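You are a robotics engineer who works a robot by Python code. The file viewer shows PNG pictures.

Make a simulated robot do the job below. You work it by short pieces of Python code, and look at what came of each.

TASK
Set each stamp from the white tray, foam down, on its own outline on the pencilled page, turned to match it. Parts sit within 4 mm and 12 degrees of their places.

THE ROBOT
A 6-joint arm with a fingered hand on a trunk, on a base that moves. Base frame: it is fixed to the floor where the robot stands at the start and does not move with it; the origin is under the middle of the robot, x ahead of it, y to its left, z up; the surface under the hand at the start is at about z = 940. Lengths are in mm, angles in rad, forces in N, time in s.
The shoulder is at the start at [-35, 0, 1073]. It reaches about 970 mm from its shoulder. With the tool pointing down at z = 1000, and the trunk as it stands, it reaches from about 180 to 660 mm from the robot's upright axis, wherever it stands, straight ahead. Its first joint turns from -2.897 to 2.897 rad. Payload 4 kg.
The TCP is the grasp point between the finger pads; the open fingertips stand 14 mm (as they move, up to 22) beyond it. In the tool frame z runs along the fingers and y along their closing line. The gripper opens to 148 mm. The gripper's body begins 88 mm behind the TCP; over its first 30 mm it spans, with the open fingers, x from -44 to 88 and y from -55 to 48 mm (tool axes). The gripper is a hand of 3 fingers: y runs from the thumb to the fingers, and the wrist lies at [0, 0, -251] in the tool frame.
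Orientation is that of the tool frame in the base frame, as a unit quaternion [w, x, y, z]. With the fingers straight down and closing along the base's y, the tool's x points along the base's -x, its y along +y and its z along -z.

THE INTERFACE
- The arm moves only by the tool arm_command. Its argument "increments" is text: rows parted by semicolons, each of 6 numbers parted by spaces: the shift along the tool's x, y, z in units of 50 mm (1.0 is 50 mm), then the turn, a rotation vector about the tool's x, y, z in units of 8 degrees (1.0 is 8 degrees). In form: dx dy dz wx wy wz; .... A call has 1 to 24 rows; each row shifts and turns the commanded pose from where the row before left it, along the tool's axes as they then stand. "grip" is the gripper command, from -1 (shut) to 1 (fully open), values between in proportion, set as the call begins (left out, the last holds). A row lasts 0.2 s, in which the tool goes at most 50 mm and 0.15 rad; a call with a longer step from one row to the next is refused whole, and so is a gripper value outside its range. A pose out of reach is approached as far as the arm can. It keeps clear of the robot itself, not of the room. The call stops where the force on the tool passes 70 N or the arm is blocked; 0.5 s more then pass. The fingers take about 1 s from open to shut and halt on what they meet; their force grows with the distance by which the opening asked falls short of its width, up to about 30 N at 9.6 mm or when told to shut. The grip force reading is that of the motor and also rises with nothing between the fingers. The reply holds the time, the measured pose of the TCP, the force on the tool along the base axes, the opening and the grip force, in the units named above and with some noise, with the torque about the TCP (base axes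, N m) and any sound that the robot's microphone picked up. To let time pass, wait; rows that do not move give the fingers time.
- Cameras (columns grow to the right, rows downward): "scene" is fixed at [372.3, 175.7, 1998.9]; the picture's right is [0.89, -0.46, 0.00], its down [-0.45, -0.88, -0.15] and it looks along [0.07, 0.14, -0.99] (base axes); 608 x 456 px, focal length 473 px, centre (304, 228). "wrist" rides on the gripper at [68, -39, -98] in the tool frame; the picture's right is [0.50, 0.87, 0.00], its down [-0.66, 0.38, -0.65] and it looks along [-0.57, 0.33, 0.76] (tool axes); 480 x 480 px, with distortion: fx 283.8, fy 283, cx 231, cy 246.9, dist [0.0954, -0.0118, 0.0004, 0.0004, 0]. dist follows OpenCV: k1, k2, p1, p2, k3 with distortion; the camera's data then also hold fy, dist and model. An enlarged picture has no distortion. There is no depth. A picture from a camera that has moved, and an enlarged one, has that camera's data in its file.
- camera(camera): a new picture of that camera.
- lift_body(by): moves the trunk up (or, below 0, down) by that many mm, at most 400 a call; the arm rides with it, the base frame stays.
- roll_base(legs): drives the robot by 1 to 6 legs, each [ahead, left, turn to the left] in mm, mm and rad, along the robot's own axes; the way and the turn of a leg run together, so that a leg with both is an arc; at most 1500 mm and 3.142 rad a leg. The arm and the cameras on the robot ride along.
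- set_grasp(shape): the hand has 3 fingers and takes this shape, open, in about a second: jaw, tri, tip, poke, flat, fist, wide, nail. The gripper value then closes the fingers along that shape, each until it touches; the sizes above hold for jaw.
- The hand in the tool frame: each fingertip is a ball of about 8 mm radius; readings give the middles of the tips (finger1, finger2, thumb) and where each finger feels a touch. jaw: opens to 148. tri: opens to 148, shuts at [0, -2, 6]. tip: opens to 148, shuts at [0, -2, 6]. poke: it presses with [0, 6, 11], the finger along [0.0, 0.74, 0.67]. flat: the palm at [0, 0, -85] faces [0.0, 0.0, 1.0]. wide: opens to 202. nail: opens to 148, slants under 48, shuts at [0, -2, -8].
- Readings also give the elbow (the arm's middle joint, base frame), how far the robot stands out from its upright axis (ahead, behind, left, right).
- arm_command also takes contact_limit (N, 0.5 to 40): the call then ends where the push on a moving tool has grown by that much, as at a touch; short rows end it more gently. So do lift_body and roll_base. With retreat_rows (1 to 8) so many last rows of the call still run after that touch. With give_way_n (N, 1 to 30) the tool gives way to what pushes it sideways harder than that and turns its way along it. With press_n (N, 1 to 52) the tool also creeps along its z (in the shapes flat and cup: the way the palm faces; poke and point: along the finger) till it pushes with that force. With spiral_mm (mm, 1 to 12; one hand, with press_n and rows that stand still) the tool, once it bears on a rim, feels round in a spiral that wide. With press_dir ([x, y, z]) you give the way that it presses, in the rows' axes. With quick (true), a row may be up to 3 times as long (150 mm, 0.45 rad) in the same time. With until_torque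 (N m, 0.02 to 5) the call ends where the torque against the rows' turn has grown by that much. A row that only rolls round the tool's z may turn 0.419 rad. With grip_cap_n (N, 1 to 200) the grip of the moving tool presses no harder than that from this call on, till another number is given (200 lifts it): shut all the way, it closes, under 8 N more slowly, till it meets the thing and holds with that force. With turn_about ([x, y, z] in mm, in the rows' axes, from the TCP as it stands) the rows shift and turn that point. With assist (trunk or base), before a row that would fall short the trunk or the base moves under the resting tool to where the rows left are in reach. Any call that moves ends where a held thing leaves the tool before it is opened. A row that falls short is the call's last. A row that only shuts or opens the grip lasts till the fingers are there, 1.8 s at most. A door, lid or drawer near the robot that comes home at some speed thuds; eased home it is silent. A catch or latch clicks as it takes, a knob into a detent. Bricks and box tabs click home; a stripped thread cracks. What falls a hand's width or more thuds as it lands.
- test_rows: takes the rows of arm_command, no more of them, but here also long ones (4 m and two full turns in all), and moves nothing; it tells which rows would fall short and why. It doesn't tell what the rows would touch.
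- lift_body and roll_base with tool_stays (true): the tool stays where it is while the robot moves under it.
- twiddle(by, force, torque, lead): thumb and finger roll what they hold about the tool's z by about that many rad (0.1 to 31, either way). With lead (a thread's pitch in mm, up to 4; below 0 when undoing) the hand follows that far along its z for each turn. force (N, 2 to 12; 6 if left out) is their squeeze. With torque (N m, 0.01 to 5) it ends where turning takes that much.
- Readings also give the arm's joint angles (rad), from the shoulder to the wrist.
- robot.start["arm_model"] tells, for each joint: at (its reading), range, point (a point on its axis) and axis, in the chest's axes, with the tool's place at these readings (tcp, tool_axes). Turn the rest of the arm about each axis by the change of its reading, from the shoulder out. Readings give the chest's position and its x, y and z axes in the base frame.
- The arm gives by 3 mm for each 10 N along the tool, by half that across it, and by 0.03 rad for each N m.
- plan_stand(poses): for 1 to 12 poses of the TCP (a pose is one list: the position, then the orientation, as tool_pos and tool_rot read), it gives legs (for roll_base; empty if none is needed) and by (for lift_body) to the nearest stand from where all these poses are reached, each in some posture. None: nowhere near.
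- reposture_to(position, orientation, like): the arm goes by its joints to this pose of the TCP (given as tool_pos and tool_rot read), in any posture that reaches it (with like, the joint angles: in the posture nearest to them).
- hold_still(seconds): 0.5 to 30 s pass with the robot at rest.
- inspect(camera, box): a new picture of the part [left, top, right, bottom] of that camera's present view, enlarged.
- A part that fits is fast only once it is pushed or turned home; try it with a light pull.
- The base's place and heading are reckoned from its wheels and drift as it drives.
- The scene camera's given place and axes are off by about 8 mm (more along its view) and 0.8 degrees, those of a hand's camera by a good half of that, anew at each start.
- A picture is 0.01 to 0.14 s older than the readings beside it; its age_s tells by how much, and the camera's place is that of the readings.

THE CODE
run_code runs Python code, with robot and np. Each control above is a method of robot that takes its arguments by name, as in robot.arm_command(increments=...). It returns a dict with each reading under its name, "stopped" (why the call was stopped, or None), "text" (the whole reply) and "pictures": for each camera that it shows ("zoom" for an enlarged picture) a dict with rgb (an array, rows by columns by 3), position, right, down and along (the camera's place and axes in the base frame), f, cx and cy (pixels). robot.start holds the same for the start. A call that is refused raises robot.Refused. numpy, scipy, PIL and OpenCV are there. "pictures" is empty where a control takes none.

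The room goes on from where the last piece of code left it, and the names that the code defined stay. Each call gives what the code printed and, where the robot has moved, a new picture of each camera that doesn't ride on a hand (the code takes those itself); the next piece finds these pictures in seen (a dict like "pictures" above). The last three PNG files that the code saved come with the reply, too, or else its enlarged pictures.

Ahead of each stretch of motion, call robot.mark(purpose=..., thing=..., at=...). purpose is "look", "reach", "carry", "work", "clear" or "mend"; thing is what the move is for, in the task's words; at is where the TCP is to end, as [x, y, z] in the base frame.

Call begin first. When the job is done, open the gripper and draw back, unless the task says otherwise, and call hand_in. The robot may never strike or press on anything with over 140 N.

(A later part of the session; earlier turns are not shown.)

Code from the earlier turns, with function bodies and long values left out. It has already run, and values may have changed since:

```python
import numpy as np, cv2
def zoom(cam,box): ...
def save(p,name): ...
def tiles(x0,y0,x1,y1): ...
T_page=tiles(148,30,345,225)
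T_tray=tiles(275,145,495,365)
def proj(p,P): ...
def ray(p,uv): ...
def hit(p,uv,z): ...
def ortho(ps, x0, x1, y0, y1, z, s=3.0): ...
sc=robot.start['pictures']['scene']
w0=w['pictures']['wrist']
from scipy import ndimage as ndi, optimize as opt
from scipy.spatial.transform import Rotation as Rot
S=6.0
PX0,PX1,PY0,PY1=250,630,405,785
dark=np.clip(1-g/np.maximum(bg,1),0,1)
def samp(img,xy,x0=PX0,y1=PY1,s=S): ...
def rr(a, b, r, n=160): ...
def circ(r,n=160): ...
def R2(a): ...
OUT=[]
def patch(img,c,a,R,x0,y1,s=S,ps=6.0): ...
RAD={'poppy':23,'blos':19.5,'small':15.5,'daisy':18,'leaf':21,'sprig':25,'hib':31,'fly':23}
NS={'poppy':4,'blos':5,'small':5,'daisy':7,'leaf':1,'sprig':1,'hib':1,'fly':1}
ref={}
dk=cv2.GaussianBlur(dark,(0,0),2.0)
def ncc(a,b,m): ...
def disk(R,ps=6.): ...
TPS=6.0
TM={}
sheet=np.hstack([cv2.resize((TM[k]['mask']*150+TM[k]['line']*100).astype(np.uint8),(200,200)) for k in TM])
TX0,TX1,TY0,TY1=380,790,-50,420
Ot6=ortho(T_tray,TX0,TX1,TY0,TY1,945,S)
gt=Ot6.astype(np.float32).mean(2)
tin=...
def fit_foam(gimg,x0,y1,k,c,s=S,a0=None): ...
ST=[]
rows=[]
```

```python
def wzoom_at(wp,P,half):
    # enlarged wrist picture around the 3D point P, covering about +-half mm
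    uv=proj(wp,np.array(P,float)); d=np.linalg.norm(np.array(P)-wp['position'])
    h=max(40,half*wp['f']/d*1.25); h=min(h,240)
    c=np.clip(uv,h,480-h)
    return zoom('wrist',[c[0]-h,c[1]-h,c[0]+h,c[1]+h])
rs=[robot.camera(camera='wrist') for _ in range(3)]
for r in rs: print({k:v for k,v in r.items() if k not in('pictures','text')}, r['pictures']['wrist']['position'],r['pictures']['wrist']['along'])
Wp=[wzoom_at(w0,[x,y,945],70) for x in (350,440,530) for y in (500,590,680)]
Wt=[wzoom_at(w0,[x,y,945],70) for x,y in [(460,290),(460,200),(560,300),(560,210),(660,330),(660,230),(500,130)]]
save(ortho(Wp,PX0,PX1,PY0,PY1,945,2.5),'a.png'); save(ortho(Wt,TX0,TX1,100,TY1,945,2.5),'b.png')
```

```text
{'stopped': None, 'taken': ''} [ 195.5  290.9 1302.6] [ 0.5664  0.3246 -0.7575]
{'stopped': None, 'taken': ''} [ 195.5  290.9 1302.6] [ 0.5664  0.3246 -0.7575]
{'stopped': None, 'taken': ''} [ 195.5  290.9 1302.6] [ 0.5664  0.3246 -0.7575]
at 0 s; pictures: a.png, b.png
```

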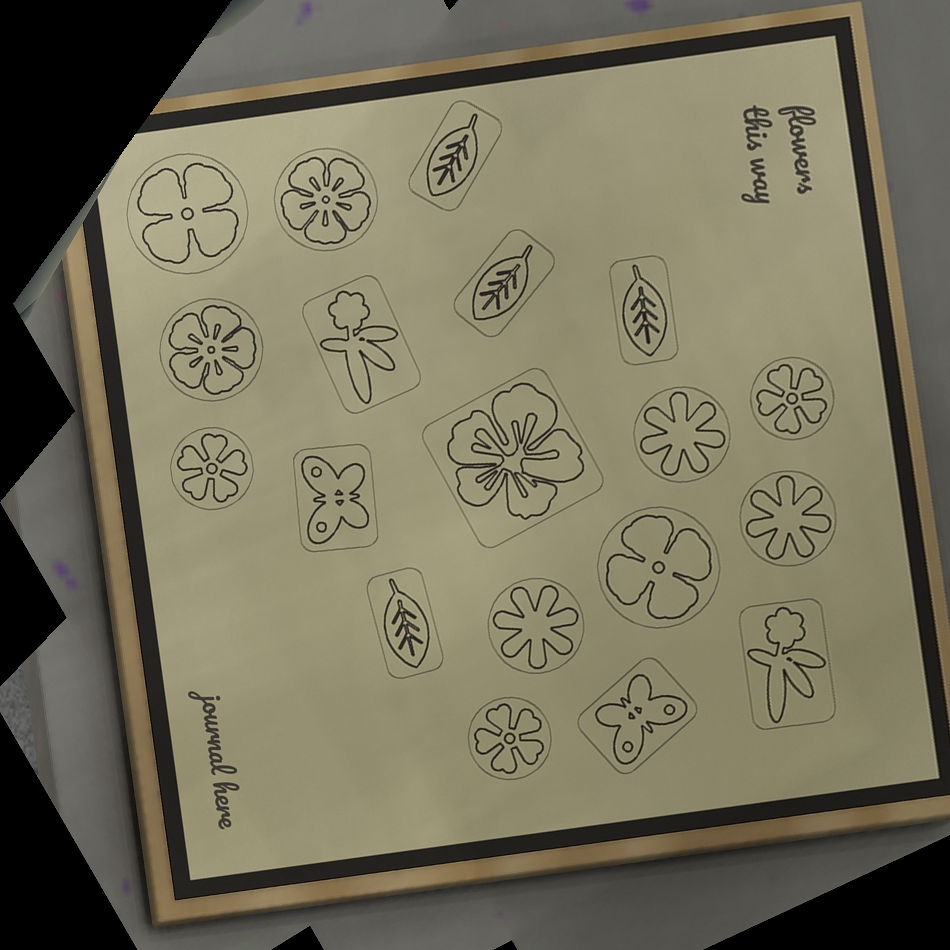

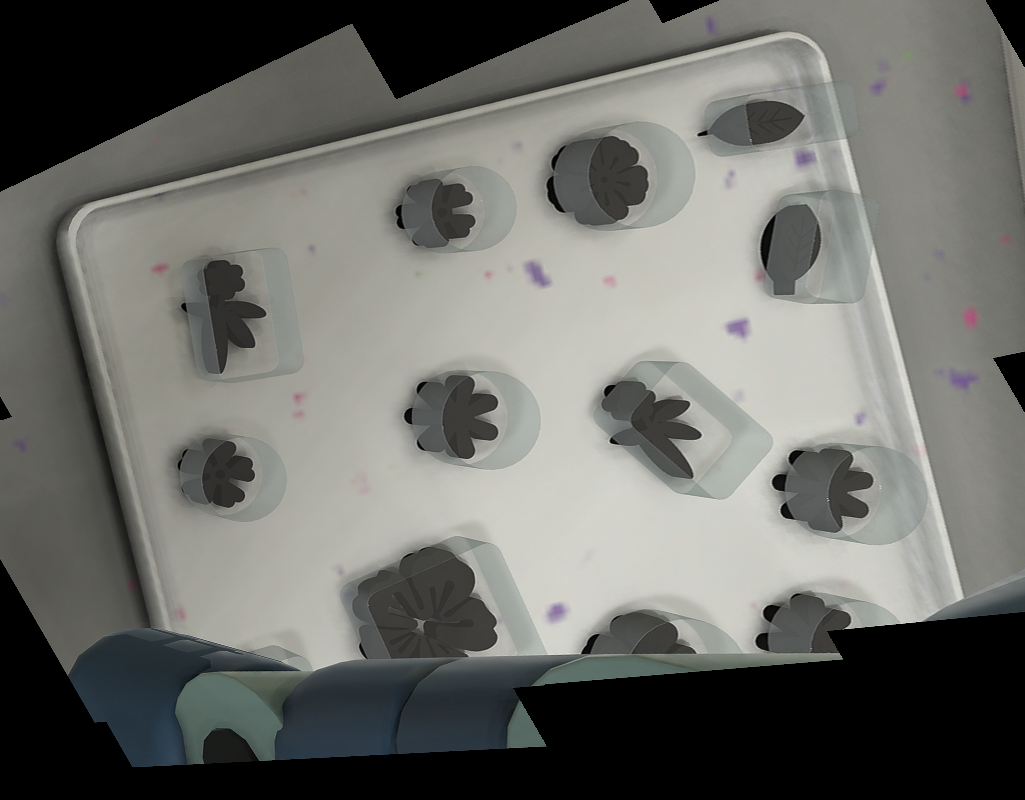

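```python
def darkmap(O):
    g=O.astype(np.float32).mean(2)
    bg=cv2.GaussianBlur(cv2.morphologyEx(g,cv2.MORPH_CLOSE,np.ones((25,25),np.uint8)),(0,0),8)
    return np.clip(1-g/np.maximum(bg,1),0,1)
# reference patches of each outline (from the scene mosaic)
for o in OUT:
    o['T']=patch(dk,o['c'],0,RAD[o['kind']],PX0,PY1,ps=4)
def find_outline(ps,i,c0,z,search=8,rot0=0.):
    o=OUT[i];R=RAD[o['kind']];E=R+search+6
    O=ortho(ps,c0[0]-E,c0[0]+E,c0[1]-E,c0[1]+E,z,S); d=cv2.GaussianBlur(darkmap(O),(0,0),2.0)
    x0,y1=c0[0]-E,c0[1]+E
    big=patch(d,np.array(c0),rot0,R+search,x0,y1,ps=4)
    m=disk(R,4); T=o['T']
    cc=cv2.matchTemplate(big.astype(np.float32),T.astype(np.float32),cv2.TM_CCOEFF_NORMED)
    j,i_=np.unravel_index(cc.argmax(),cc.shape); c=np.array(c0)+R2(rot0)@np.array([i_-(cc.shape[1]-1)/2,-(j-(cc.shape[0]-1)/2)])/4
    n=int(R*4); t=np.arange(-n,n+1)/4; X,Y=np.meshgrid(t,-t); G=np.stack([X,Y],-1)[m]; Tm=T[m]; Tm=(Tm-Tm.mean())/Tm.std()/np.sqrt(len(Tm))
    def f(x):
        v=samp(d,G@(R2(rot0)@np.array([[1+x[2],x[3]],[x[4],1+x[5]]])).T+x[:2],x0,y1); v=v-v.mean(); return v/np.sqrt((v*v).sum()+1e-9)-Tm
    r=opt.least_squares(f,np.r_[c,0,0,0,0],x_scale=[1,1,.05,.05,.05,.05],diff_step=None,max_nfev=25)
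    return r.x[:2],1-r.cost
OBS=[]  # (view, point id, nominal camera-frame direction xy)
def camxy(p,P):
    d=np.asarray(P,float)-p['position']; return np.array([d@p['right'],d@p['down']])/(d@p['along'])
VIEWS={'scene':{k:v for k,v in sc.items() if k!='rgb'},'w0':{k:v for k,v in w0.items() if k!='rgb'}}
for i,o in enumerate(OUT):
    OBS.append(('scene',('page',i),camxy(sc,np.r_[o['c'],945])))
    c,s_=find_outline(Wp,i,o['c']+[13,6],945); print(i,np.round(c-o['c'],2),round(s_,3))
    if s_>0.85: OBS.append(('w0',('page',i),camxy(w0,np.r_[c,945])))
def specks(O,x0,y1,s):
    F=cv2.GaussianBlur(O.astype(np.float32),(0,0),s*0.5)+1
    m=(F[...,0]+F[...,2])/2/F[...,1]; m=m-cv2.medianBlur(np.clip((m-0.8)*400,0,255).astype(np.uint8),int(12*s)*2+1)/400.-0.8
    m[O.sum(2)<120]=0
    lab,n=ndi.label(m>0.04); out=[]
    for j,sl in enumerate(ndi.find_objects(lab)):
        mm=m[sl]*(lab[sl]==j+1); pk=mm.max()
        if pk<0.08 or not(4<(mm>0).sum()/s/s<200): continue
        wgt=np.clip(mm-0.4*pk,0,None); cy,cx=ndi.center_of_mass(wgt)
        out.append([x0+(sl[1].start+cx)/s,y1-(sl[0].start+cy)/s,pk])
    return np.array(out)
sp_s=specks(ortho(T_tray+T_page,250,820,-60,800,942,3),250,800,3); sp_w=specks(ortho(Wt+Wp,250,820,-60,800,942,3),250,800,3)
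for p in sp_s:
    d=sp_w[:,:2]-p[:2]; j=np.argmin(np.linalg.norm(d-[12,3],axis=1))
    print(np.round(p,2),np.round(d[j],1) if np.linalg.norm(d[j]-[12,3])<12 else '')
```

```text
0 [11.79  6.67] 0.997
1 [12.8  7.6] 0.997
2 [13.79  8.66] 0.995
3 [14.63  8.21] 0.994
4 [16.14  8.87] 0.995
5 [12.31  6.13] 0.997
6 [13.51  7.02] 0.996
7 [18.12  9.09] 0.995
8 [16.97  8.21] 0.995
9 [15.26  7.14] 0.996
10 [12.63  5.49] 0.998
11 [13.72  5.97] 0.996
12 [18.5   8.14] 0.994
13 [17.16  7.11] 0.997
14 [14.71  5.49] 0.996
15 [16.02  6.08] 0.997
16 [19.01  6.93] 0.995
17 [17.42  5.84] 0.996
18 [16.1   5.12] 0.998
[3.2508e+02 7.9621e+02 3.7000e-01] 
[5.6507e+02 7.8987e+02 2.8000e-01] [9.9 5.5]
[4.9916e+02 7.8310e+02 4.4000e-01] [9.1 4.3]
[3.6597e+02 7.8363e+02 3.4000e-01] [8.1 1.9]
[5.3983e+02 7.7808e+02 1.0000e-01] [9.6 5.4]
[2.8368e+02 7.6635e+02 1.2000e-01] 
[4.0603e+02 7.5909e+02 1.3000e-01] 
[5.8696e+02 7.3140e+02 6.5000e-01] 
[7.1046e+02 7.2614e+02 3.2000e-01] 
[7.0978e+02 6.7605e+02 1.6000e-01] 
[2.6582e+02 6.6938e+02 2.4000e-01] [9.3 0.7]
[6.4430e+02 6.6306e+02 2.3000e-01] [12.6  6.5]
[7.213e+02 6.529e+02 2.300e-01] 
[6.2414e+02 6.4519e+02 1.3000e-01] [12.1  6. ]
[7.2370e+02 6.2847e+02 3.2000e-01] 
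[7.2579e+02 5.8283e+02 8.0000e-02] 
[6.9640e+02 5.5877e+02 2.9000e-01] 
[2.6633e+02 5.5761e+02 3.8000e-01] [9.3 1. ]
[6.5543e+02 5.5716e+02 1.8000e-01] 
[2.5295e+02 5.5319e+02 1.0000e-01] [22.7  5.4]
[7.4526e+02 5.1167e+02 4.1000e-01] 
[6.2142e+02 5.1030e+02 1.6000e-01] 
[7.0503e+02 4.9877e+02 3.4000e-01] 
[7.0036e+02 4.6859e+02 8.0000e-02] 
[7.1249e+02 4.6200e+02 4.0000e-01] 
[6.8323e+02 4.4638e+02 1.9000e-01] 
[6.2774e+02 4.4398e+02 2.1000e-01] 
[6.4331e+02 4.2818e+02 2.8000e-01] 
[4.4044e+02 4.1777e+02 8.0000e-02] [11.7  2.6]
[6.5275e+02 4.0641e+02 2.9000e-01] [15.3  4.5]
[7.2039e+02 3.8956e+02 1.0000e-01] [17.2  4.8]
[7.1839e+02 3.8122e+02 3.1000e-01] [17.1  4.7]
[7.5148e+02 3.7934e+02 6.3000e-01] [18.  5.]
[3.7192e+02 3.8087e+02 2.1000e-01] 
[3.5173e+02 3.7705e+02 1.3000e-01] 
[3.1999e+02 3.6659e+02 1.2000e-01] 
[6.841e+02 3.530e+02 2.600e-01] [21.3  4.2]
[4.2946e+02 3.4070e+02 1.1000e-01] 
[7.6756e+02 3.2040e+02 2.7000e-01] [19.1  4.3]
[7.4140e+02 3.1474e+02 9.0000e-02] [18.6  4. ]
[4.3108e+02 3.1138e+02 3.1000e-01] [14.8  1.6]
[5.7980e+02 3.0791e+02 2.6000e-01] [18.3  2.5]
[5.6051e+02 3.0801e+02 1.5000e-01] [17.8  2.4]
[6.6713e+02 3.0649e+02 1.3000e-01] [20.6  3.1]
[6.0829e+02 3.0532e+02 1.6000e-01] [19.1  2.7]
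[361.52 292.14   0.38] [11.5  1.3]
[7.5378e+02 2.8957e+02 7.3000e-01] [19.1  3.6]
[6.5836e+02 2.8655e+02 2.8000e-01] [20.8  2.5]
[7.5003e+02 2.6456e+02 3.9000e-01] [19.3  3.2]
[4.8522e+02 2.5983e+02 2.3000e-01] [16.3  1.1]
[4.8536e+02 2.5314e+02 1.2000e-01] [16.5  1. ]
[7.0547e+02 2.5051e+02 1.2000e-01] [22.8  2.1]
[3.7795e+02 2.4058e+02 2.1000e-01] [12.1  0.9]
[3.5395e+02 1.9802e+02 1.1000e-01] 
[3.302e+02 1.965e+02 1.700e-01] 
[4.2142e+02 1.8450e+02 3.3000e-01] [13.2  0.6]
[5.0464e+02 1.8141e+02 9.0000e-02] 
[7.5765e+02 1.7701e+02 1.4000e-01] 
[5.8613e+02 1.7478e+02 2.5000e-01] [19.8 -0.2]
[4.3845e+02 1.7436e+02 1.5000e-01] [16.  -0.8]
[7.7564e+02 1.6765e+02 3.1000e-01] 
[7.4707e+02 1.5128e+02 3.0000e-01] 
[3.5461e+02 1.4416e+02 1.5000e-01] 
[5.4075e+02 1.4169e+02 1.0000e-01] 
[7.7165e+02 1.2168e+02 5.3000e-01] 
[5.0440e+02 1.1702e+02 4.5000e-01] 
[3.1885e+02 1.1906e+02 1.1000e-01] 
[6.1199e+02 1.1208e+02 2.0000e-01] 
[6.2124e+02 9.5300e+01 2.0000e-01] 
[7.7603e+02 9.3680e+01 2.1000e-01] 
[4.9083e+02 8.8300e+01 9.0000e-02] 
[7.6505e+02 8.8220e+01 8.0000e-02] 
[3.2265e+02 8.1090e+01 9.0000e-02] 
[5.0305e+02 8.0000e+01 1.5000e-01] 
[5.3407e+02 6.2930e+01 1.1000e-01] 
[3.5168e+02 4.8140e+01 2.1000e-01] 
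[7.8053e+02 1.7790e+01 1.1000e-01] 
[ 7.3825e+02 -1.7440e+01  8.0000e-02] 
[ 8.0955e+02 -2.2650e+01  1.0000e-01] 
[ 5.3363e+02 -2.2750e+01  1.0000e-01] 
[ 6.8328e+02 -2.4990e+01  2.2000e-01] 
[ 7.1472e+02 -2.5250e+01  1.2000e-01] 
[ 6.4555e+02 -4.0170e+01  1.7000e-01] 
[ 5.8871e+02 -4.8200e+01  4.2000e-01] 
[ 6.8936e+02 -5.0630e+01  1.0000e-01] 
[ 4.710e+02 -5.914e+01  1.900e-01] 
[ 4.2088e+02 -5.9070e+01  1.9000e-01]
at 0 s; pictures: none, as the robot has not moved
```

```python
np.set_printoptions(suppress=True,linewidth=160)
tray_poly=np.array([[388,337],[684,405],[773,33],[478,-38]],np.float32)
SPK=[]
for p in sp_s:
    intray=cv2.pointPolygonTest(tray_poly,(float(p[0]),float(p[1])),True)
    if abs(intray)<14 or p[2]<0.12 or p[1]>792: continue
    SPK.append(('tray' if intray>0 else 'table',p[:2].copy()))
    pid=(SPK[-1][0],len(SPK)-1)
    OBS.append(('scene',pid,camxy(sc,np.r_[p[:2],942])))
    d=sp_w[:,:2]-p[:2]; j=np.argmin(np.linalg.norm(d-[12,3],axis=1))
    if np.linalg.norm(d[j]-[14,3])<9: OBS.append(('w0',pid,camxy(w0,np.r_[sp_w[j,:2],942])))
def Rm(p): return np.array([p['right'],p['down'],p['along']]).T
def orth(R):
    u,s,vt=np.linalg.svd(R); return u@vt
CAL=dict(sc=np.zeros(6),he=np.zeros(6),z=dict(page=950.,table=940.,tray=943.),odo=np.zeros(3),pts={},dv={})
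MOVED=False
def true_cam(p,e):
    R=orth(Rm(p)); return p['position']+R@e[:3], R@Rot.from_rotvec(e[3:]).as_matrix()
def corr(p,kind='he',cal=None):
    cal=cal or CAL
    t,R=true_cam(p,cal[kind]); q=dict(p); q.update(position=t,right=R[:,0],down=R[:,1],along=R[:,2]); return q
def BA(extra=None,verbose=True):
    cnt={}
    for v,pid,xy in OBS: cnt[pid]=cnt.get(pid,0)+1
    pids=list(cnt); pi={p:i for i,p in enumerate(pids)}
    vs=[v for v in VIEWS if v!='scene']; vi={v:i for i,v in enumerate(vs)}
    zk=['page','table','tray']
    P0=np.zeros((len(pids),2))
    for v,pid,xy in OBS[::-1]:
        p=VIEWS[v]; d=Rm(p)@np.r_[xy,1]; P0[pi[pid]]=(p['position']+d*(CAL['z'][pid[0]]-p['position'][2])/d[2])[:2]
    for p in pids:
        if p in CAL['pts']: P0[pi[p]]=CAL['pts'][p]
    x0=np.r_[CAL['sc'],CAL['he'],[CAL['z'][k] for k in zk],CAL['odo'],np.zeros(6*len(vs)),P0.ravel()]
    G={v:(np.array([pi[o[1]] for o in OBS if o[0]==v]),np.array([o[2] for o in OBS if o[0]==v]),np.array([zk.index(o[1][0]) for o in OBS if o[0]==v])) for v in VIEWS}
    def res(x,parts=False):
        P=x[18+6*len(vs):].reshape(-1,2); z=x[12:15]; out={}
        for v,(ii,xy,zi) in G.items():
            if len(ii)==0: continue
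            if v=='scene': t,R=true_cam(VIEWS[v],x[:6])
            else:
                t,R=true_cam(VIEWS[v],x[6:12]); dv=x[18+6*vi[v]:24+6*vi[v]]
                t=t+dv[:3]; R=Rot.from_rotvec(dv[3:]).as_matrix()@R
                if v=='w0' and MOVED:
                    Q=Rot.from_rotvec([0,0,x[17]]).as_matrix(); t=Q@t+[x[15],x[16],0]; R=Q@R
            d=(np.c_[P[ii],z[zi]]-t)@R
            sig=np.where(zi==0,0.08,0.3)[:,None]
            out[v]=((d[:,:2]/d[:,2:]-xy)*d[:,2:]/sig)
        if parts: return out
        pri=[x[:3]/[8,8,12] if not MOVED else x[:3]/[12,12,12],x[3:6]/0.012,x[6:9]/3.,x[9:12]/0.006,[(z[1]-940)/5],x[15:18]/[10,10,0.02],
             (x[18:18+6*len(vs)].reshape(-1,6)/[VS_T,VS_T,VS_T,VS_R,VS_R,VS_R]).ravel()]
        if extra: pri.append(extra(x))
        return np.concatenate([o.ravel() for o in out.values()]+pri)
    r=opt.least_squares(res,x0,x_scale='jac',loss='soft_l1',f_scale=2.5)
    x=r.x; sd=np.sqrt(np.diag(np.linalg.inv(r.jac.T@r.jac)))
    CAL.update(sc=x[:6],he=x[6:12],z=dict(zip(zk,x[12:15])),odo=x[15:18],pts={p:x[18+6*len(vs):].reshape(-1,2)[pi[p]] for p in pids},dv={v:x[18+6*vi[v]:24+6*vi[v]] for v in vs})
    if verbose:
        print('scene',x[:6].round(4),sd[:6].round(4)); print('he',x[6:12].round(4),sd[6:12].round(4)); print('z',x[12:15].round(2),sd[12:15].round(2),'odo',x[15:18].round(3))
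        print('pt sd',sd[18+6*len(vs):][:4].round(2))
        for v,o in res(x,True).items(): print(v,len(o),'rms',np.sqrt((o**2).mean()).round(2),CAL['dv'].get(v,np.zeros(1)).round(4))
VS_T,VS_R=0.5,0.002
BA()
print({i:(CAL['pts'][('page',i)]-OUT[i]['c']).round(1).tolist() for i in (0,7,9,18)})
```

```text
scene [-0.7345 -2.1429 -3.1859  0.0039  0.0073 -0.0049] [4.2257 4.304  8.677  0.0035 0.0032 0.0057]
he [-0.2293 -0.6005  0.4381  0.0026  0.0034  0.0045] [2.8519 2.7265 2.7428 0.0021 0.0041 0.0045]
z [952.36 941.34 945.3 ] [4.04 4.13 4.1 ] odo [-0.  0.  0.]
pt sd [3.95 5.51 4.17 5.6 ]
scene 77 rms 0.11 [0.]
w0 42 rms 0.14 [-0.0008 -0.0079 -0.02    0.0004  0.0005 -0.0001]
{0: [7.7, -0.8], 7: [7.4, 1.3], 9: [7.7, 0.6], 18: [8.1, 0.9]}
at 0 s; pictures: none, as the robot has not moved
```

```python
def stamp_xy(i,dz=2.0):
    s_=ST[i]; uv=proj(sc,np.r_[s_['c'],945]); return hit(corr(sc,'sc'),uv,CAL['z']['tray']+dz)[:2]
def ang_corr(c,a,z):
    cs=corr(sc,'sc'); p=[hit(cs,proj(sc,np.r_[c+t*np.array([np.cos(a),np.sin(a)]),945]),z)[:2] for t in (-10,10)]
    d=p[1]-p[0]; return a+((np.arctan2(d[1],d[0])-a+np.pi)%(2*np.pi)-np.pi)
DIM={'poppy':(23.5,),'blos':(20.0,),'small':(16.0,),'daisy':(18.5,),'leaf':(11.0,20.5,5.1),'sprig':(16.0,24.1,5.1),'hib':(27.1,27.1,5.1),'fly':(20.1,15.0,5.1)}
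def shape(k,grow=0.):
    d=DIM[k]; return circ(d[0]+grow) if len(d)==1 else rr(d[0]+grow,d[1]+grow,d[2]+grow)
def edgeimg(p,sg=1.0):
    g=cv2.GaussianBlur(p['rgb'].astype(np.float32).mean(2),(0,0),sg)
    return np.minimum(np.hypot(cv2.Sobel(g,cv2.CV_32F,1,0),cv2.Sobel(g,cv2.CV_32F,0,1)),12)
ims=[]
zt=CAL['z']['tray']
for i in (4,16,5,13):
    s_=ST[i]; c=stamp_xy(i); a=ang_corr(s_['c'],s_['a'],zt)
    p=corr(wzoom_at(corr(w0),np.r_[c,zt+8],30)); E=edgeimg(p)
    def sc_(h,gr,dx=0,dy=0):
        P=shape(s_['kind'],gr)@R2(a).T+c+[dx,dy]; uv=proj(p,np.c_[P,np.full(len(P),zt+h)])
        return ndi.map_coordinates(E,[uv[:,1]-.5,uv[:,0]-.5],order=1).mean()
    tab=[(max((sc_(h,gr,0,dy),gr,dy) for gr in np.arange(-1.5,1.1,.25) for dy in (-.5,-.25,0,.25,.5)),h) for h in np.arange(0,25,.25)]
    pk=[tab[j] for j in range(1,len(tab)-1) if tab[j][0][0]>tab[j-1][0][0] and tab[j][0][0]>=tab[j+1][0][0]]
    pk=sorted(pk,reverse=True)[:3]; print(i,[(float(h),round(float(t[0]),1),float(t[1]),t[2]) for t,h in pk])
    im=p['rgb'].copy()
    for (t,h) in pk[:2]:
        P=shape(s_['kind'],t[1])@R2(a).T+c+[0,t[2]]; uv=proj(p,np.c_[P,np.full(len(P),zt+h)])
        for q_ in uv[::2]: cv2.circle(im,(int(q_[0]),int(q_[1])),1,(255,0,0),-1)
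    ims.append(im)
save(np.vstack([np.hstack(ims[:2]),np.hstack(ims[2:])]),'a.png')
```

```text
4 [(17.5, 11.8, 0.25, 0), (5.75, 11.0, 0.25, -0.25), (6.75, 10.5, -0.5, -0.25)]
16 [(17.5, 12.0, 0.0, -0.25), (5.25, 11.9, 0.25, -0.25), (4.0, 11.3, -1.0, 0.25)]
5 [(17.25, 12.0, 0.0, -0.25), (5.25, 12.0, 0.25, 0), (3.0, 10.9, -0.75, 0)]
13 [(17.25, 12.0, 0.0, -0.25), (2.5, 11.9, -0.5, 0.25), (2.0, 11.9, -0.25, 0)]
at 0 s; pictures: a.png
```

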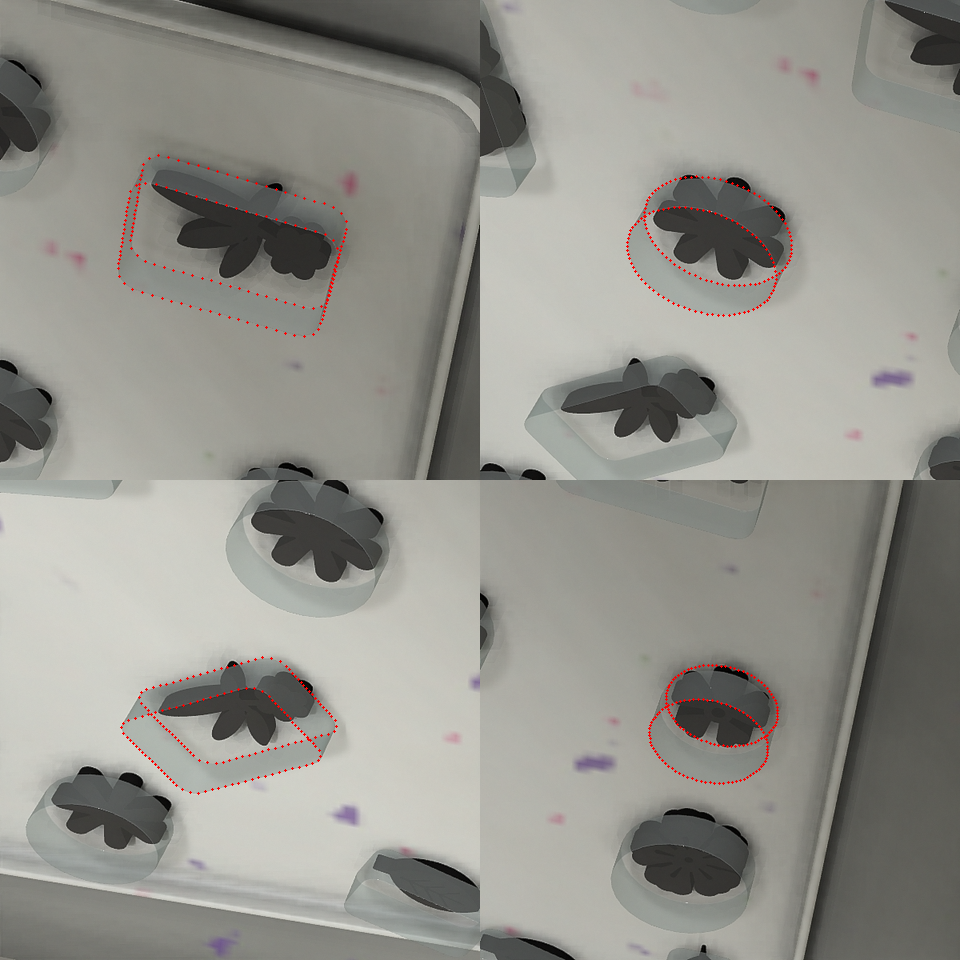

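```python
Tt=[corr(p,'sc') for p in T_tray]; Wc=[corr(p) for p in Wt]
rows=[]
for z in (zt+8,zt+12,zt+16):
    A=ortho(Tt,630,730,300,420,z,4); B=ortho(Wc,630,730,300,420,z,4)
    rows.append(np.dstack([A.mean(2),B.mean(2)*1.1,B.mean(2)*1.1]).clip(0,255).astype(np.uint8))
save(np.hstack(rows),'a.png')
rows=[]
for z in (zt+8,zt+12,zt+16):
    A=ortho(Tt,380,480,240,360,z,4); B=ortho(Wc,380,480,240,360,z,4)
    rows.append(np.dstack([A.mean(2),B.mean(2)*1.1,B.mean(2)*1.1]).clip(0,255).astype(np.uint8))
save(np.hstack(rows),'b.png')
save(zoom('wrist',[110,270,190,350]),'c.png')
```

```text
at 0 s; pictures: a.png, b.png, c.png
```

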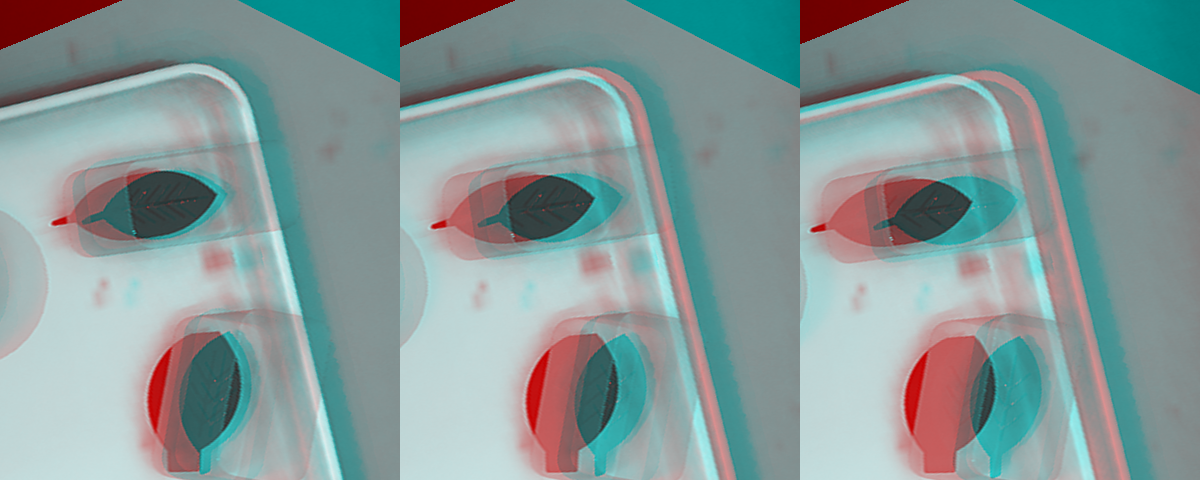

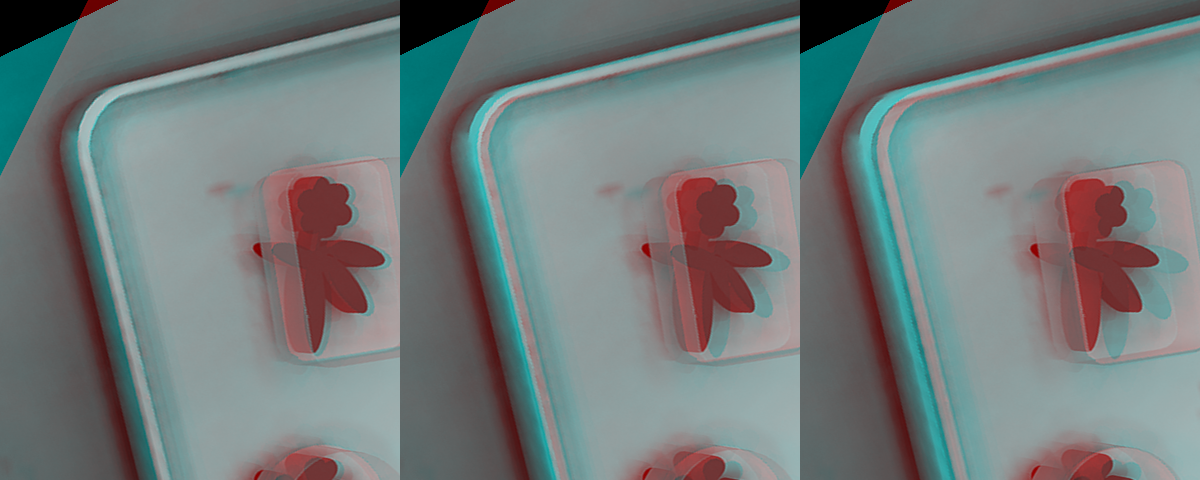

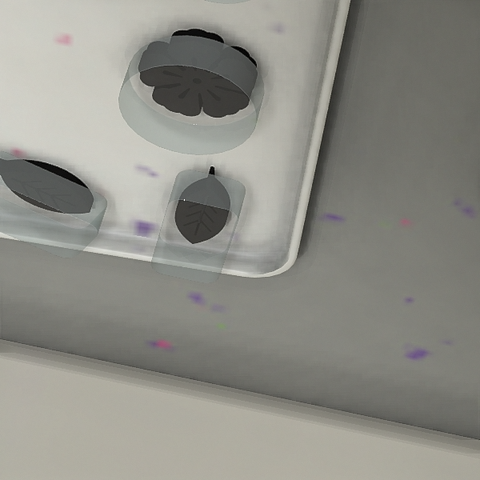

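```python
cs=corr(sc,'sc'); cw=corr(w0)
print('casters',hit(cw,[[310,110],[392,65]],30).round(),hit(cs,[[162,178]],30).round())
print('seat',hit(cs,[[105,147],[165,153]],470).round())
print('table edge',hit(cs,[[348,423],[230,240],[130,100]],941).round())
print('leg',hit(cw,[[115,3]],0).round())
for z in (900,800,700): print('body',z,hit(cs,[[216,416],[230,441],[202,380]],z).round().tolist())
for z in (700,500,300): print('knees',z,hit(cs,[[250,363],[278,425]],z).round().tolist())
def quat2R(q): return Rot.from_quat([q[1],q[2],q[3],q[0]]).as_matrix()
R0=quat2R([0,0,1,0])
def Ryaw(psi): return Rot.from_rotvec([0,0,psi]).as_matrix()@R0
def rows_from(p,R,poses):
    rows=[]
    for p2,R2_ in poses:
        d=R.T@(np.asarray(p2)-p)/50; w_=Rot.from_matrix(R.T@R2_).as_rotvec()/np.radians(8)
        rows.append(' '.join('%.5f'%v for v in np.r_[d,w_])); p,R=np.asarray(p2,float),R2_
    return '; '.join(rows)
B=np.array([120,230,0])
p0=np.array(robot.start['tool_pos'])
for tgt,psi in [([710,47,960],-1.5),([710,47,1030],-1.5),([556,618,968],-1),([426,714,968],0),([683,318,1030],-1.5),([457,230,960],-1.5),([445,485,968],-1)]:
    r=robot.test_rows(increments=rows_from(p0,R0,[(np.array(tgt)-B,Ryaw(psi))])); print(tgt,r.get('text',r))
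```

```text
casters [[336. 749.  30.]
 [ 79. 911.  30.]] [[ 85. 917.  30.]]
seat [[ 23. 937. 470.]
 [194. 826. 470.]]
table edge [[348. -95. 941.]
 [295. 374. 941.]
 [229. 783. 941.]]
leg [[420. -23.   0.]]
body 900 [[93.0, 41.0, 900.0], [98.0, -20.0, 900.0], [99.0, 125.0, 900.0]]
body 800 [[68.0, 29.0, 800.0], [73.0, -38.0, 800.0], [74.0, 120.0, 800.0]]
body 700 [[43.0, 17.0, 700.0], [49.0, -56.0, 700.0], [49.0, 116.0, 700.0]]
knees 700 [[181.0, 97.0, 700.0], [177.0, -78.0, 700.0]]
knees 500 [[152.0, 84.0, 500.0], [147.0, -117.0, 500.0]]
knees 300 [[122.0, 72.0, 300.0], [117.0, -156.0, 300.0]]
[710, 47, 960] every row is in reach
fingertips at the last pose, as now bent (base frame): [[627.0, -109.0, 954.0], [637.0, -250.0, 954.0], [509.0, -188.0, 954.0]]
[710, 47, 1030] every row is in reach
fingertips at the last pose, as now bent (base frame): [[627.0, -109.0, 1024.0], [637.0, -250.0, 1024.0], [509.0, -188.0, 1024.0]]
[556, 618, 968] every row is in reach
fingertips at the last pose, as now bent (base frame): [[433.0, 471.0, 962.0], [510.0, 351.0, 962.0], [368.0, 344.0, 962.0]]
[426, 714, 968] every row is in reach
fingertips at the last pose, as now bent (base frame): [[236.0, 526.0, 962.0], [378.0, 526.0, 962.0], [307.0, 403.0, 962.0]]
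[683, 318, 1030] every row is in reach
fingertips at the last pose, as now bent (base frame): [[600.0, 162.0, 1024.0], [610.0, 21.0, 1024.0], [482.0, 83.0, 1024.0]]
[457, 230, 960] every row is in reach
fingertips at the last pose, as now bent (base frame): [[374.0, 74.0, 954.0], [384.0, -67.0, 954.0], [256.0, -5.0, 954.0]]
[445, 485, 968] every row is in reach
fingertips at the last pose, as now bent (base frame): [[322.0, 338.0, 962.0], [399.0, 218.0, 962.0], [257.0, 211.0, 962.0]]
at 0 s; pictures: scene
```

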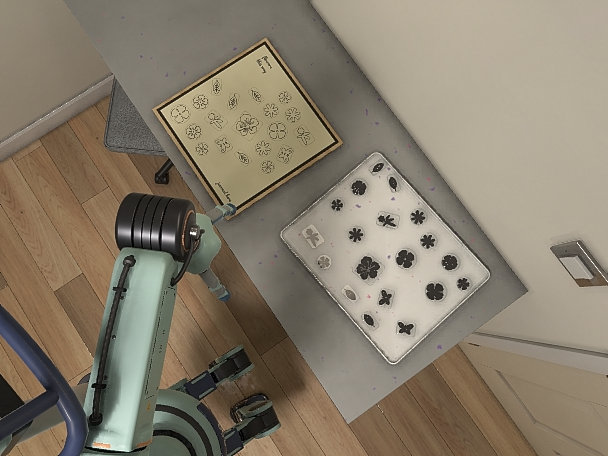

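```python
def show(r):
    print({k:r.get(k) for k in ('stopped','time_s','tool_pos','tool_rot','ft_force','width','grasp_force','fingertips')})
robot.mark(purpose='reach',thing='stamps in the white tray',at=[378,554,1203])
r=robot.roll_base(legs=[[115,225,0]]); print(r['text'])
w1=robot.camera(camera='wrist')['pictures']['wrist']; save(w1,'w.png'); print({k:v for k,v in w1.items() if k!='rgb'})
```

```text
time_s: 2.5
tool_pos: [379.4, 562.1, 1202.1]
tool_rot: [0.0, 0.001, 1.0, -0.001]
ft_force: [-1.0, -0.2, 0.0]
ft_torque: [-0.01, 0.02, -0.04]
width: 148.0
grasp_force: 0.1
shape: jaw
fingertips: [[70.5, 40.7, 5.7], [-71.0, 40.9, 6.3], [-0.1, -82.7, 5.7]]
joint angles: [-0.962, 0.056, 0.0, 1.47, -0.14, 1.52, -0.607]
elbow: [175.1, 278.3, 1432.9]
trunk travel left (down, up): [-225.0, 92.0]
robot x, y, heading: [116.2, 232.0, 0.001]
stands out: [347.0, 302.0, 386.0, 260.0]
chest position: [50.9, 234.7, 1077.7]
chest axes: [[0.9856, -0.0022, -0.1691], [0.002, 1.0, -0.0013], [0.1691, 0.001, 0.9856]]
{'position': array([ 310.1,  523. , 1302.3]), 'right': array([-0.498 ,  0.8672, -0.0016]), 'down': array([0.6565, 0.3782, 0.6527]), 'along': array([ 0.5666,  0.324 , -0.7576]), 'f': 283.8, 'cx': 231.0, 'cy': 246.9, 'fy': 283.0, 'dist': array([ 0.0954, -0.0118,  0.0004,  0.0004,  0.    ]), 'model': 'radial', 'age_s': 0.028}
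at 2 s; pictures: scene, w.png
```

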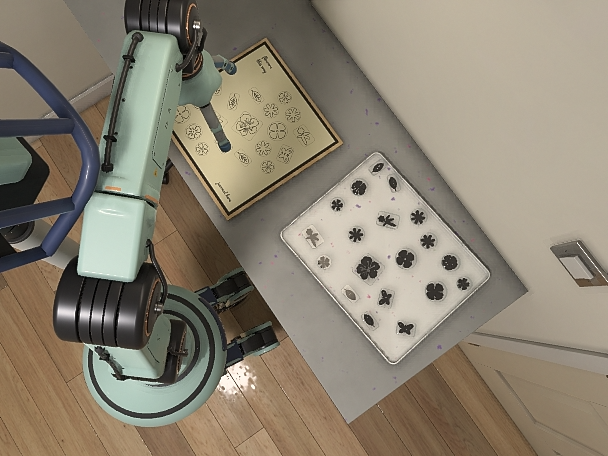

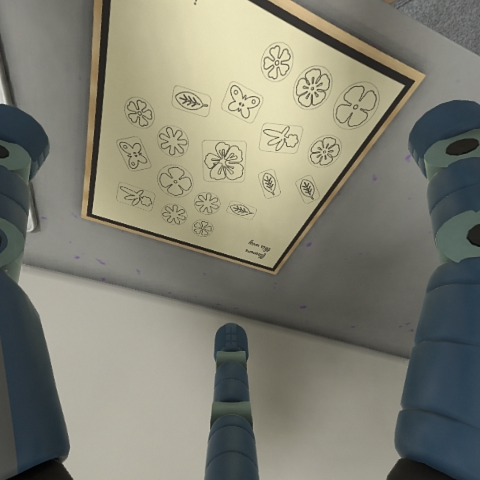

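```python
MOVED=True
LOG=[('w0',robot.start,w0),('w1',r,w1)]
def page_xy(i): return CAL['pts'][('page',i)]
def add_page_view(name,wp,ids,search=8,minscore=0.9,verbose=True):
    VIEWS[name]={k:v for k,v in wp.items() if k!='rgb'}
    cw=corr(wp); zp=CAL['z']['page']; got=[]
    for i in ids:
        c=page_xy(i); P=np.r_[c,zp]
        if (P-cw['position'])@cw['along']<30: continue
        uv=proj(cw,P)
        if uv.min()<25 or uv.max()>455: continue
        z=wzoom_at(cw,P,RAD[OUT[i]['kind']]+search); zc=corr(z)
        c2,s_=find_outline([zc],i,c,zp,search)
        if s_>minscore:
            OBS.append((name,('page',i),camxy(zc,np.r_[c2,zp]))); got.append((i,(c2-c).round(2).tolist(),round(float(s_),3)))
    if verbose: print(got)
    return got
add_page_view('w1',w1,range(19),search=12)
BA()
print({i:(CAL['pts'][('page',i)]-OUT[i]['c']).round(1).tolist() for i in (0,7,9,18)})
```

```text
[(0, [1.69, -1.37], 0.99), (1, [1.78, -1.46], 0.993), (2, [1.9, -1.45], 0.991), (3, [1.82, -1.61], 0.989), (4, [1.9, -1.71], 0.992), (5, [1.6, -1.55], 0.991), (6, [1.69, -1.59], 0.985), (7, [1.96, -1.88], 0.997), (8, [1.82, -1.85], 0.991), (9, [1.68, -1.76], 0.991), (10, [1.52, -1.6], 0.994), (11, [1.54, -1.69], 0.988), (12, [1.83, -1.98], 0.993), (13, [1.66, -1.92], 0.994), (14, [1.48, -1.79], 0.985), (15, [1.53, -1.9], 0.99), (16, [1.66, -2.06], 0.991), (17, [1.51, -1.94], 0.989), (18, [1.42, -1.95], 0.994)]
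scene [ 0.4804 -0.0532 -2.973   0.0048  0.0076 -0.0036] [4.2702 3.8834 8.6252 0.0019 0.0022 0.0056]
he [ 0.0386 -0.4975  0.5858  0.0031  0.0036  0.004 ] [2.9198 2.8011 2.7414 0.0017 0.0038 0.0043]
z [952.67 941.63 945.59] [3.93 4.02 3.99] odo [ 0.332 -1.499 -0.002]
pt sd [3.19 3.6  3.27 3.65]
scene 77 rms 0.12 [0.]
w0 42 rms 0.15 [ 0.0008 -0.0037  0.0749  0.001   0.0002 -0.    ]
w1 19 rms 0.12 [-0.0013  0.0047 -0.0963 -0.0007  0.0004 -0.0001]
{0: [9.1, -2.5], 7: [8.6, -0.7], 9: [8.8, -1.3], 18: [9.1, -0.9]}
at 2 s; pictures: 090_zoom.png, 091_zoom.png, 092_zoom.png
```

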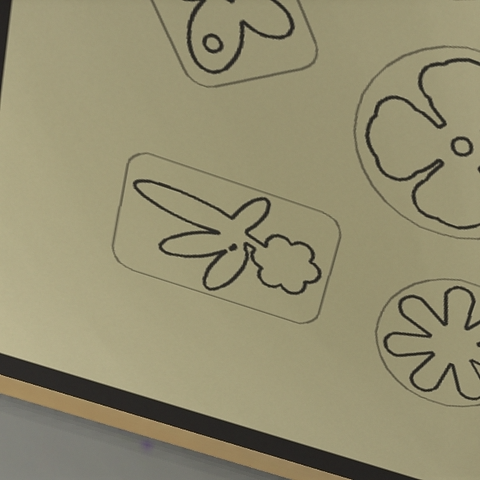

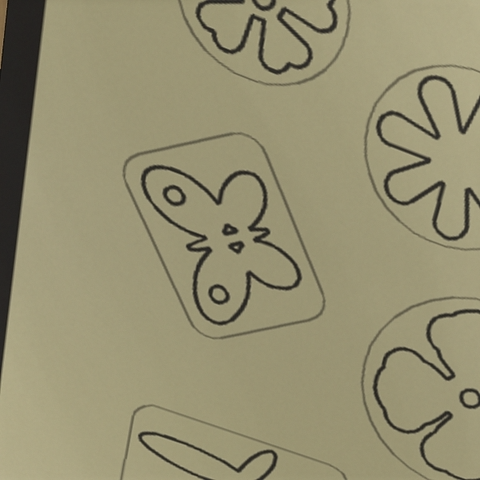

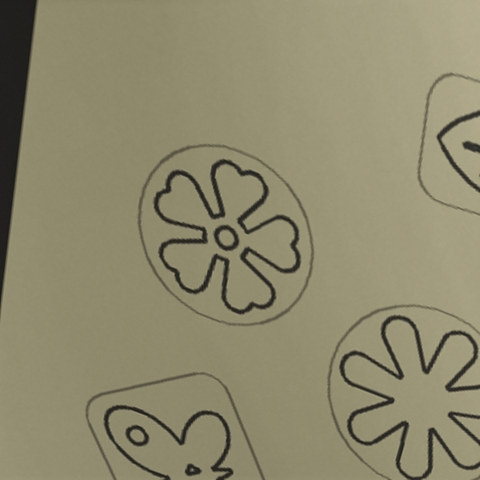

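```python
def wrap(a): return (a+np.pi)%(2*np.pi)-np.pi
def refresh():
    zt=CAL['z']['tray']; zp=CAL['z']['page']
    for i,s_ in enumerate(ST): s_['p']=stamp_xy(i,3.5); s_['ang']=ang_corr(s_['c'],s_['a'],zt)
    for i,o in enumerate(OUT): o['p']=page_xy(i); o['ang']=ang_corr(o['c'],o['a'],zp)
refresh()
zt=CAL['z']['tray']
Tt=[corr(p,'sc') for p in T_tray]
Or=ortho(Tt,380,800,-60,420,zt+8,3); gr=cv2.GaussianBlur(Or.astype(np.float32).mean(2),(0,0),1)
# rim outer edge lines
def fitline(p0,p1):
    p0=np.array(p0,float);p1=np.array(p1,float);u=(p1-p0)/np.linalg.norm(p1-p0);n=np.array([u[1],-u[0]]) # inward for clockwise order
    pts=[]
    for t in np.linspace(.12,.88,30):
        b=p0+(p1-p0)*t; s=np.arange(-15,15,.1); v=samp(gr,b+s[:,None]*n,380,420,3); j=np.argmax(np.diff(v)); pts.append(b+s[j]*n)
    pts=np.array(pts); l=cv2.fitLine(pts.astype(np.float32),cv2.DIST_HUBER,0,.01,.01).ravel(); uu=l[:2]*np.sign(l[:2]@u); return l[2:].astype(float),np.array([uu[1],-uu[0]],float)
cor=[[395,333],[688,402],[778,33],[484,-38]]
RIM=[fitline(cor[i],cor[(i+1)%4]) for i in range(4)]; print(RIM)
def sdf(k,p,a,X):
    q=(np.asarray(X)-p)@R2(a); d=DIM[k]
    if len(d)==1: return np.linalg.norm(q,axis=-1)-d[0]
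    e=np.abs(q)-(np.array(d[:2])-d[2]); return np.linalg.norm(np.maximum(e,0),axis=-1)+np.minimum(e.max(-1),0)-d[2]
def rimd(X): return np.min([(np.asarray(X)-p)@n for p,n in RIM],axis=0)
def grasps(k):
    d=DIM[k]
    if len(d)==1: return [(np.radians(t),0.,d[0]+8) for t in range(0,120,4)]
    if k=='hib': return [(np.radians(t),-3.5,39.5) for t in (0,90,180,270)]
    s_,l_=min(d[:2]),max(d[:2]); rho=(s_+8)/np.cos(np.pi/6); off=l_+8-rho
    return [(np.radians(t),off,rho) for t in ((90,270) if d[1]>d[0] else (0,180))]
def tips(p,a,g,extra):
    th=a+g[0]; c=p+g[1]*np.array([np.cos(th),np.sin(th)]); t=th+np.array([0,1,2])*2*np.pi/3
    return c+(g[2]+extra)*np.c_[np.cos(t),np.sin(t)]
for i in (0,1,15,17,12,3):
    s_=ST[i]; print(i,s_['kind'],'rim',rimd(s_['p']).round(1))
    if s_['kind']=='leaf':
        for g in grasps('leaf'):
            X=tips(s_['p'],s_['ang'],g,3); print('  ',np.degrees(g[0]),rimd(X).round(1),[(j,sdf(t['kind'],t['p'],t['ang'],X).min().round(1)) for j,t in enumerate(ST) if j!=i and sdf(t['kind'],t['p'],t['ang'],X).min()<16])
im=ortho(Tt,590,740,270,420,zt+8,6)
def px(X,x0,y1,s): return np.round(np.c_[(X[:,0]-x0)*s,(y1-X[:,1])*s]).astype(np.int32)
for s_ in ST: cv2.polylines(im,[px(shape(s_['kind'])@R2(s_['ang']).T+s_['p'],590,420,6)],True,(255,0,0),1)
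for i,gi,col in ((0,0,(0,0,255)),(1,1,(0,160,0))):
    for X in px(tips(ST[i]['p'],ST[i]['ang'],grasps('leaf')[gi],3),590,420,6): cv2.circle(im,tuple(int(v) for v in X),48,col,2)
save(im,'a.png')
```

```text
[(array([563.35766602, 374.48632812]), array([ 0.23685186, -0.97154576])), (array([729.49072266, 243.28268433]), array([-0.97152042, -0.23695578])), (array([630.88891602,  -2.03989339]), array([-0.23720831,  0.97145879])), (array([441.99584961, 148.09873962]), array([0.97145742, 0.23721392]))]
0 leaf rim 27.8
   90.0 [29.8 23.7 11.4] [(1, np.float64(7.9)), (11, np.float64(13.5))]
   270.0 [-3.6 10.4 35.5] [(1, np.float64(13.3))]
1 leaf rim 25.1
   90.0 [39.1  3.2 41.9] []
   270.0 [11.2 47.1  8.4] [(0, np.float64(11.1))]
15 small rim 28.1
17 daisy rim 35.4
12 blos rim 51.6
3 leaf rim 28.6
   90.0 [25.7 50.7  7.7] []
   270.0 [31.5  6.6 49.6] []
at 2 s; pictures: a.png
```

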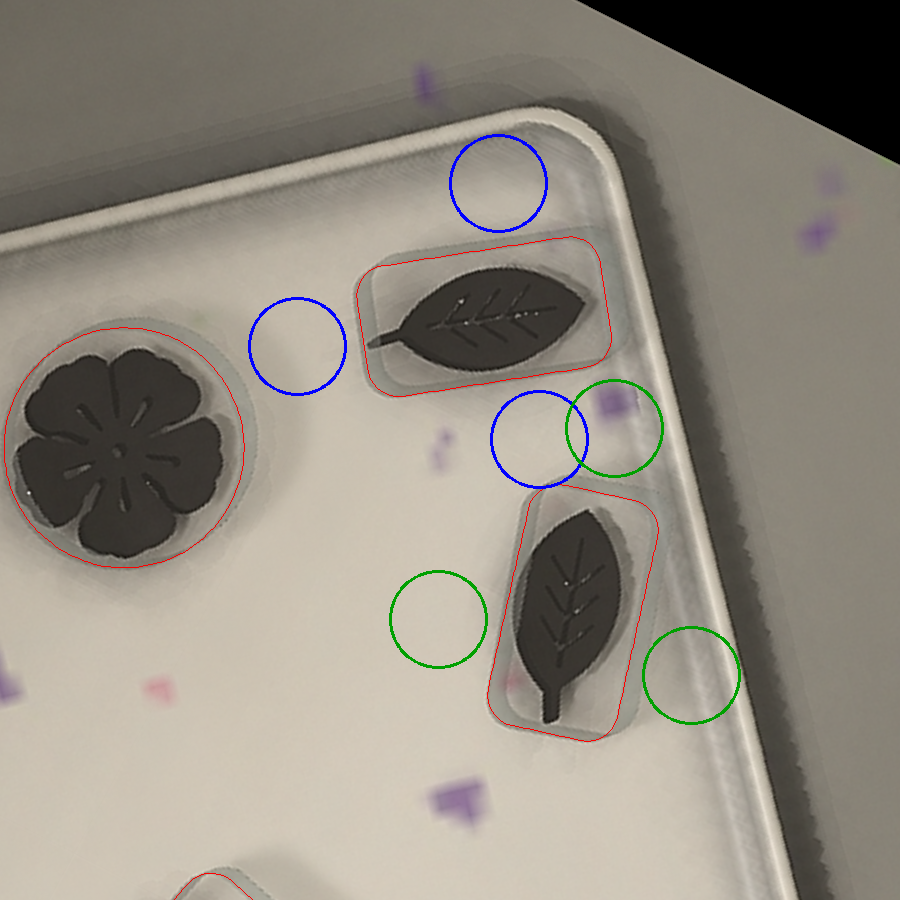

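```python
import random,time,itertools
SYM={'poppy':1,'blos':1,'small':5,'daisy':7,'leaf':1,'sprig':1,'hib':1,'fly':1}
EX_PICK,EX_PLACE=5.0,4.0
def build_tables():
    TAB={}
    for i,s_ in enumerate(ST):
        k=s_['kind']; G=grasps(k)
        Xp=np.array([tips(s_['p'],s_['ang'],g,EX_PICK if k!='leaf' else 3.5) for g in G])
        Dp=np.array([sdf(t['kind'],t['p'],t['ang'],Xp).min(1) if j!=i else np.full(len(G),99.) for j,t in enumerate(ST)]).T
        Rp=rimd(Xp).min(1)
        for j,o in enumerate(OUT):
            if o['kind']!=k: continue
            opts=[];DP=[];DQ=[];RP=[];DL=[]
            for m in range(SYM[k]):
                dl=wrap(o['ang']+m*2*np.pi/SYM[k]-s_['ang'])
                if SYM[k]>1 and not(-np.radians(50)<dl<np.radians(100)): continue
                Xq=np.array([tips(o['p'],s_['ang']+dl,g,EX_PLACE) for g in G])
                Dq=np.array([sdf(t['kind'],t['p'],t['ang'],Xq).min(1) if jj!=j else np.full(len(G),99.) for jj,t in enumerate(OUT)]).T
                opts+=[(g,dl) for g in G]; DP.append(Dp);DQ.append(Dq);RP.append(Rp);DL+= [dl]*len(G)
            pen=lambda d,good:np.clip(good-d,0,None)**2
            DL=np.array(DL)
            TAB[i,j]=dict(opts=opts,DP=np.vstack(DP),DQ=np.vstack(DQ),RP=np.concatenate(RP),base=pen(np.concatenate(RP),16)*0.6+(np.abs(DL-0.35)**2)*2.0)
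    return TAB
TAB=build_tables()
def step_cost(i,j,intray,onpage):
    t=TAB[i,j]; dp=np.where(intray,t['DP'],99).min(1); dq=np.where(onpage,t['DQ'],99).min(1)
    c=t['base']+np.clip(19-dp,0,None)**2*0.6+np.clip(19-dq,0,None)**2
    return c,dp,dq
def total(seq,done):
    intray=np.ones(19,bool);onpage=np.zeros(19,bool);C=0
    for i,j in done: intray[i]=False;onpage[j]=True
    for i,j in seq:
        c,dp,dq=step_cost(i,j,intray,onpage); C+=c.min(); intray[i]=False;onpage[j]=True
    return C
def anneal(seq,done,iters=9000,seed=0,fixed=0):
    rnd=random.Random(seed); seq=list(seq); c=total(seq,done); best=(c,list(seq)); n=len(seq)
    for it in range(iters):
        T=20*(0.01)**(it/iters); s=list(seq); a=rnd.randrange(fixed,n); b=rnd.randrange(fixed,n)
        if rnd.random()<0.6: s.insert(b,s.pop(a))
        else:
            cand=[b for b in range(fixed,n) if b!=a and ST[s[b][0]]['kind']==ST[s[a][0]]['kind']]
            if not cand: continue
            b=rnd.choice(cand); (i1,j1),(i2,j2)=s[a],s[b]
            if rnd.random()<.5: s[a],s[b]=(i1,j2),(i2,j1)
            else: s[a],s[b]=(i2,j1),(i1,j2)
        c2=total(s,done)
        if c2<c or rnd.random()<np.exp((c-c2)/T):
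            seq,c=s,c2
            if c<best[0]: best=(c,list(seq))
    return best
seq=[]
for k in DIM: seq+=list(zip([i for i,s in enumerate(ST) if s['kind']==k],[j for j,o in enumerate(OUT) if o['kind']==k]))
seq.sort(key=lambda t:t[0]!=16)
def report(seq,done):
    intray=np.ones(19,bool);onpage=np.zeros(19,bool)
    for i,j in done: intray[i]=False;onpage[j]=True
    for i,j in seq:
        c,dp,dq=step_cost(i,j,intray,onpage); b=c.argmin(); g,dl=TAB[i,j]['opts'][b]
        print(i,j,ST[i]['kind'],'th',round(np.degrees(g[0])),'turn',round(np.degrees(dl)),'tray',dp[b].round(1),'rim',TAB[i,j]['RP'][b].round(1),'page',dq[b].round(1),'cost',c[b].round(1),'nopts',(c<c[b]+2).sum())
        intray[i]=False;onpage[j]=True
t0=time.time(); best=anneal(seq,[],12000); print(best[0],time.time()-t0); report(best[1],[])
```

```text
437.68638428244697 11.08934998512268
11 5 blos th 20 turn -58 tray 18.5 rim 18.9 page 99.0 cost 3.9 nopts 2
7 17 fly th 0 turn -101 tray 27.7 rim 15.9 page 99.0 cost 9.0 nopts 1
14 10 small th 36 turn 3 tray 27.1 rim 18.0 page 19.9 cost 0.2 nopts 3
1 2 leaf th 270 turn 162 tray 10.7 rim 8.1 page 72.4 cost 91.2 nopts 1
13 18 small th 12 turn 0 tray 36.4 rim 16.6 page 19.1 cost 0.3 nopts 2
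6 11 fly th 0 turn 48 tray 23.4 rim 61.0 page 20.2 cost 0.5 nopts 1
0 4 leaf th 90 turn -91 tray 88.8 rim 10.9 page 62.9 cost 22.8 nopts 1
5 6 sprig th 90 turn -25 tray 35.1 rim 63.2 page 19.2 cost 1.2 nopts 1
12 1 blos th 88 turn -30 tray 16.7 rim 19.7 page 16.6 cost 10.3 nopts 2
15 7 small th 36 turn 7 tray 30.7 rim 12.8 page 35.9 cost 6.3 nopts 4
17 12 daisy th 24 turn -25 tray 22.8 rim 15.9 page 18.5 cost 1.5 nopts 7
4 16 sprig th 270 turn -2 tray 64.9 rim 28.7 page 20.4 cost 0.3 nopts 1
3 3 leaf th 90 turn 132 tray 47.5 rim 7.3 page 19.7 cost 53.6 nopts 1
2 14 leaf th 270 turn -2 tray 18.7 rim 12.5 page 19.2 cost 7.7 nopts 1
10 13 poppy th 92 turn -176 tray 36.7 rim 34.0 page 14.5 cost 43.8 nopts 1
16 15 daisy th 60 turn -10 tray 26.9 rim 84.7 page 10.8 cost 67.4 nopts 1
8 9 hib th 90 turn 4 tray 17.3 rim 68.4 page 15.7 cost 12.8 nopts 1
18 8 daisy th 20 turn 59 tray 25.5 rim 26.1 page 9.3 cost 94.9 nopts 1
9 0 poppy th 84 turn -29 tray 99.0 rim 87.4 page 16.1 cost 10.0 nopts 2
at 2 s; pictures: none, as the robot has not moved
```

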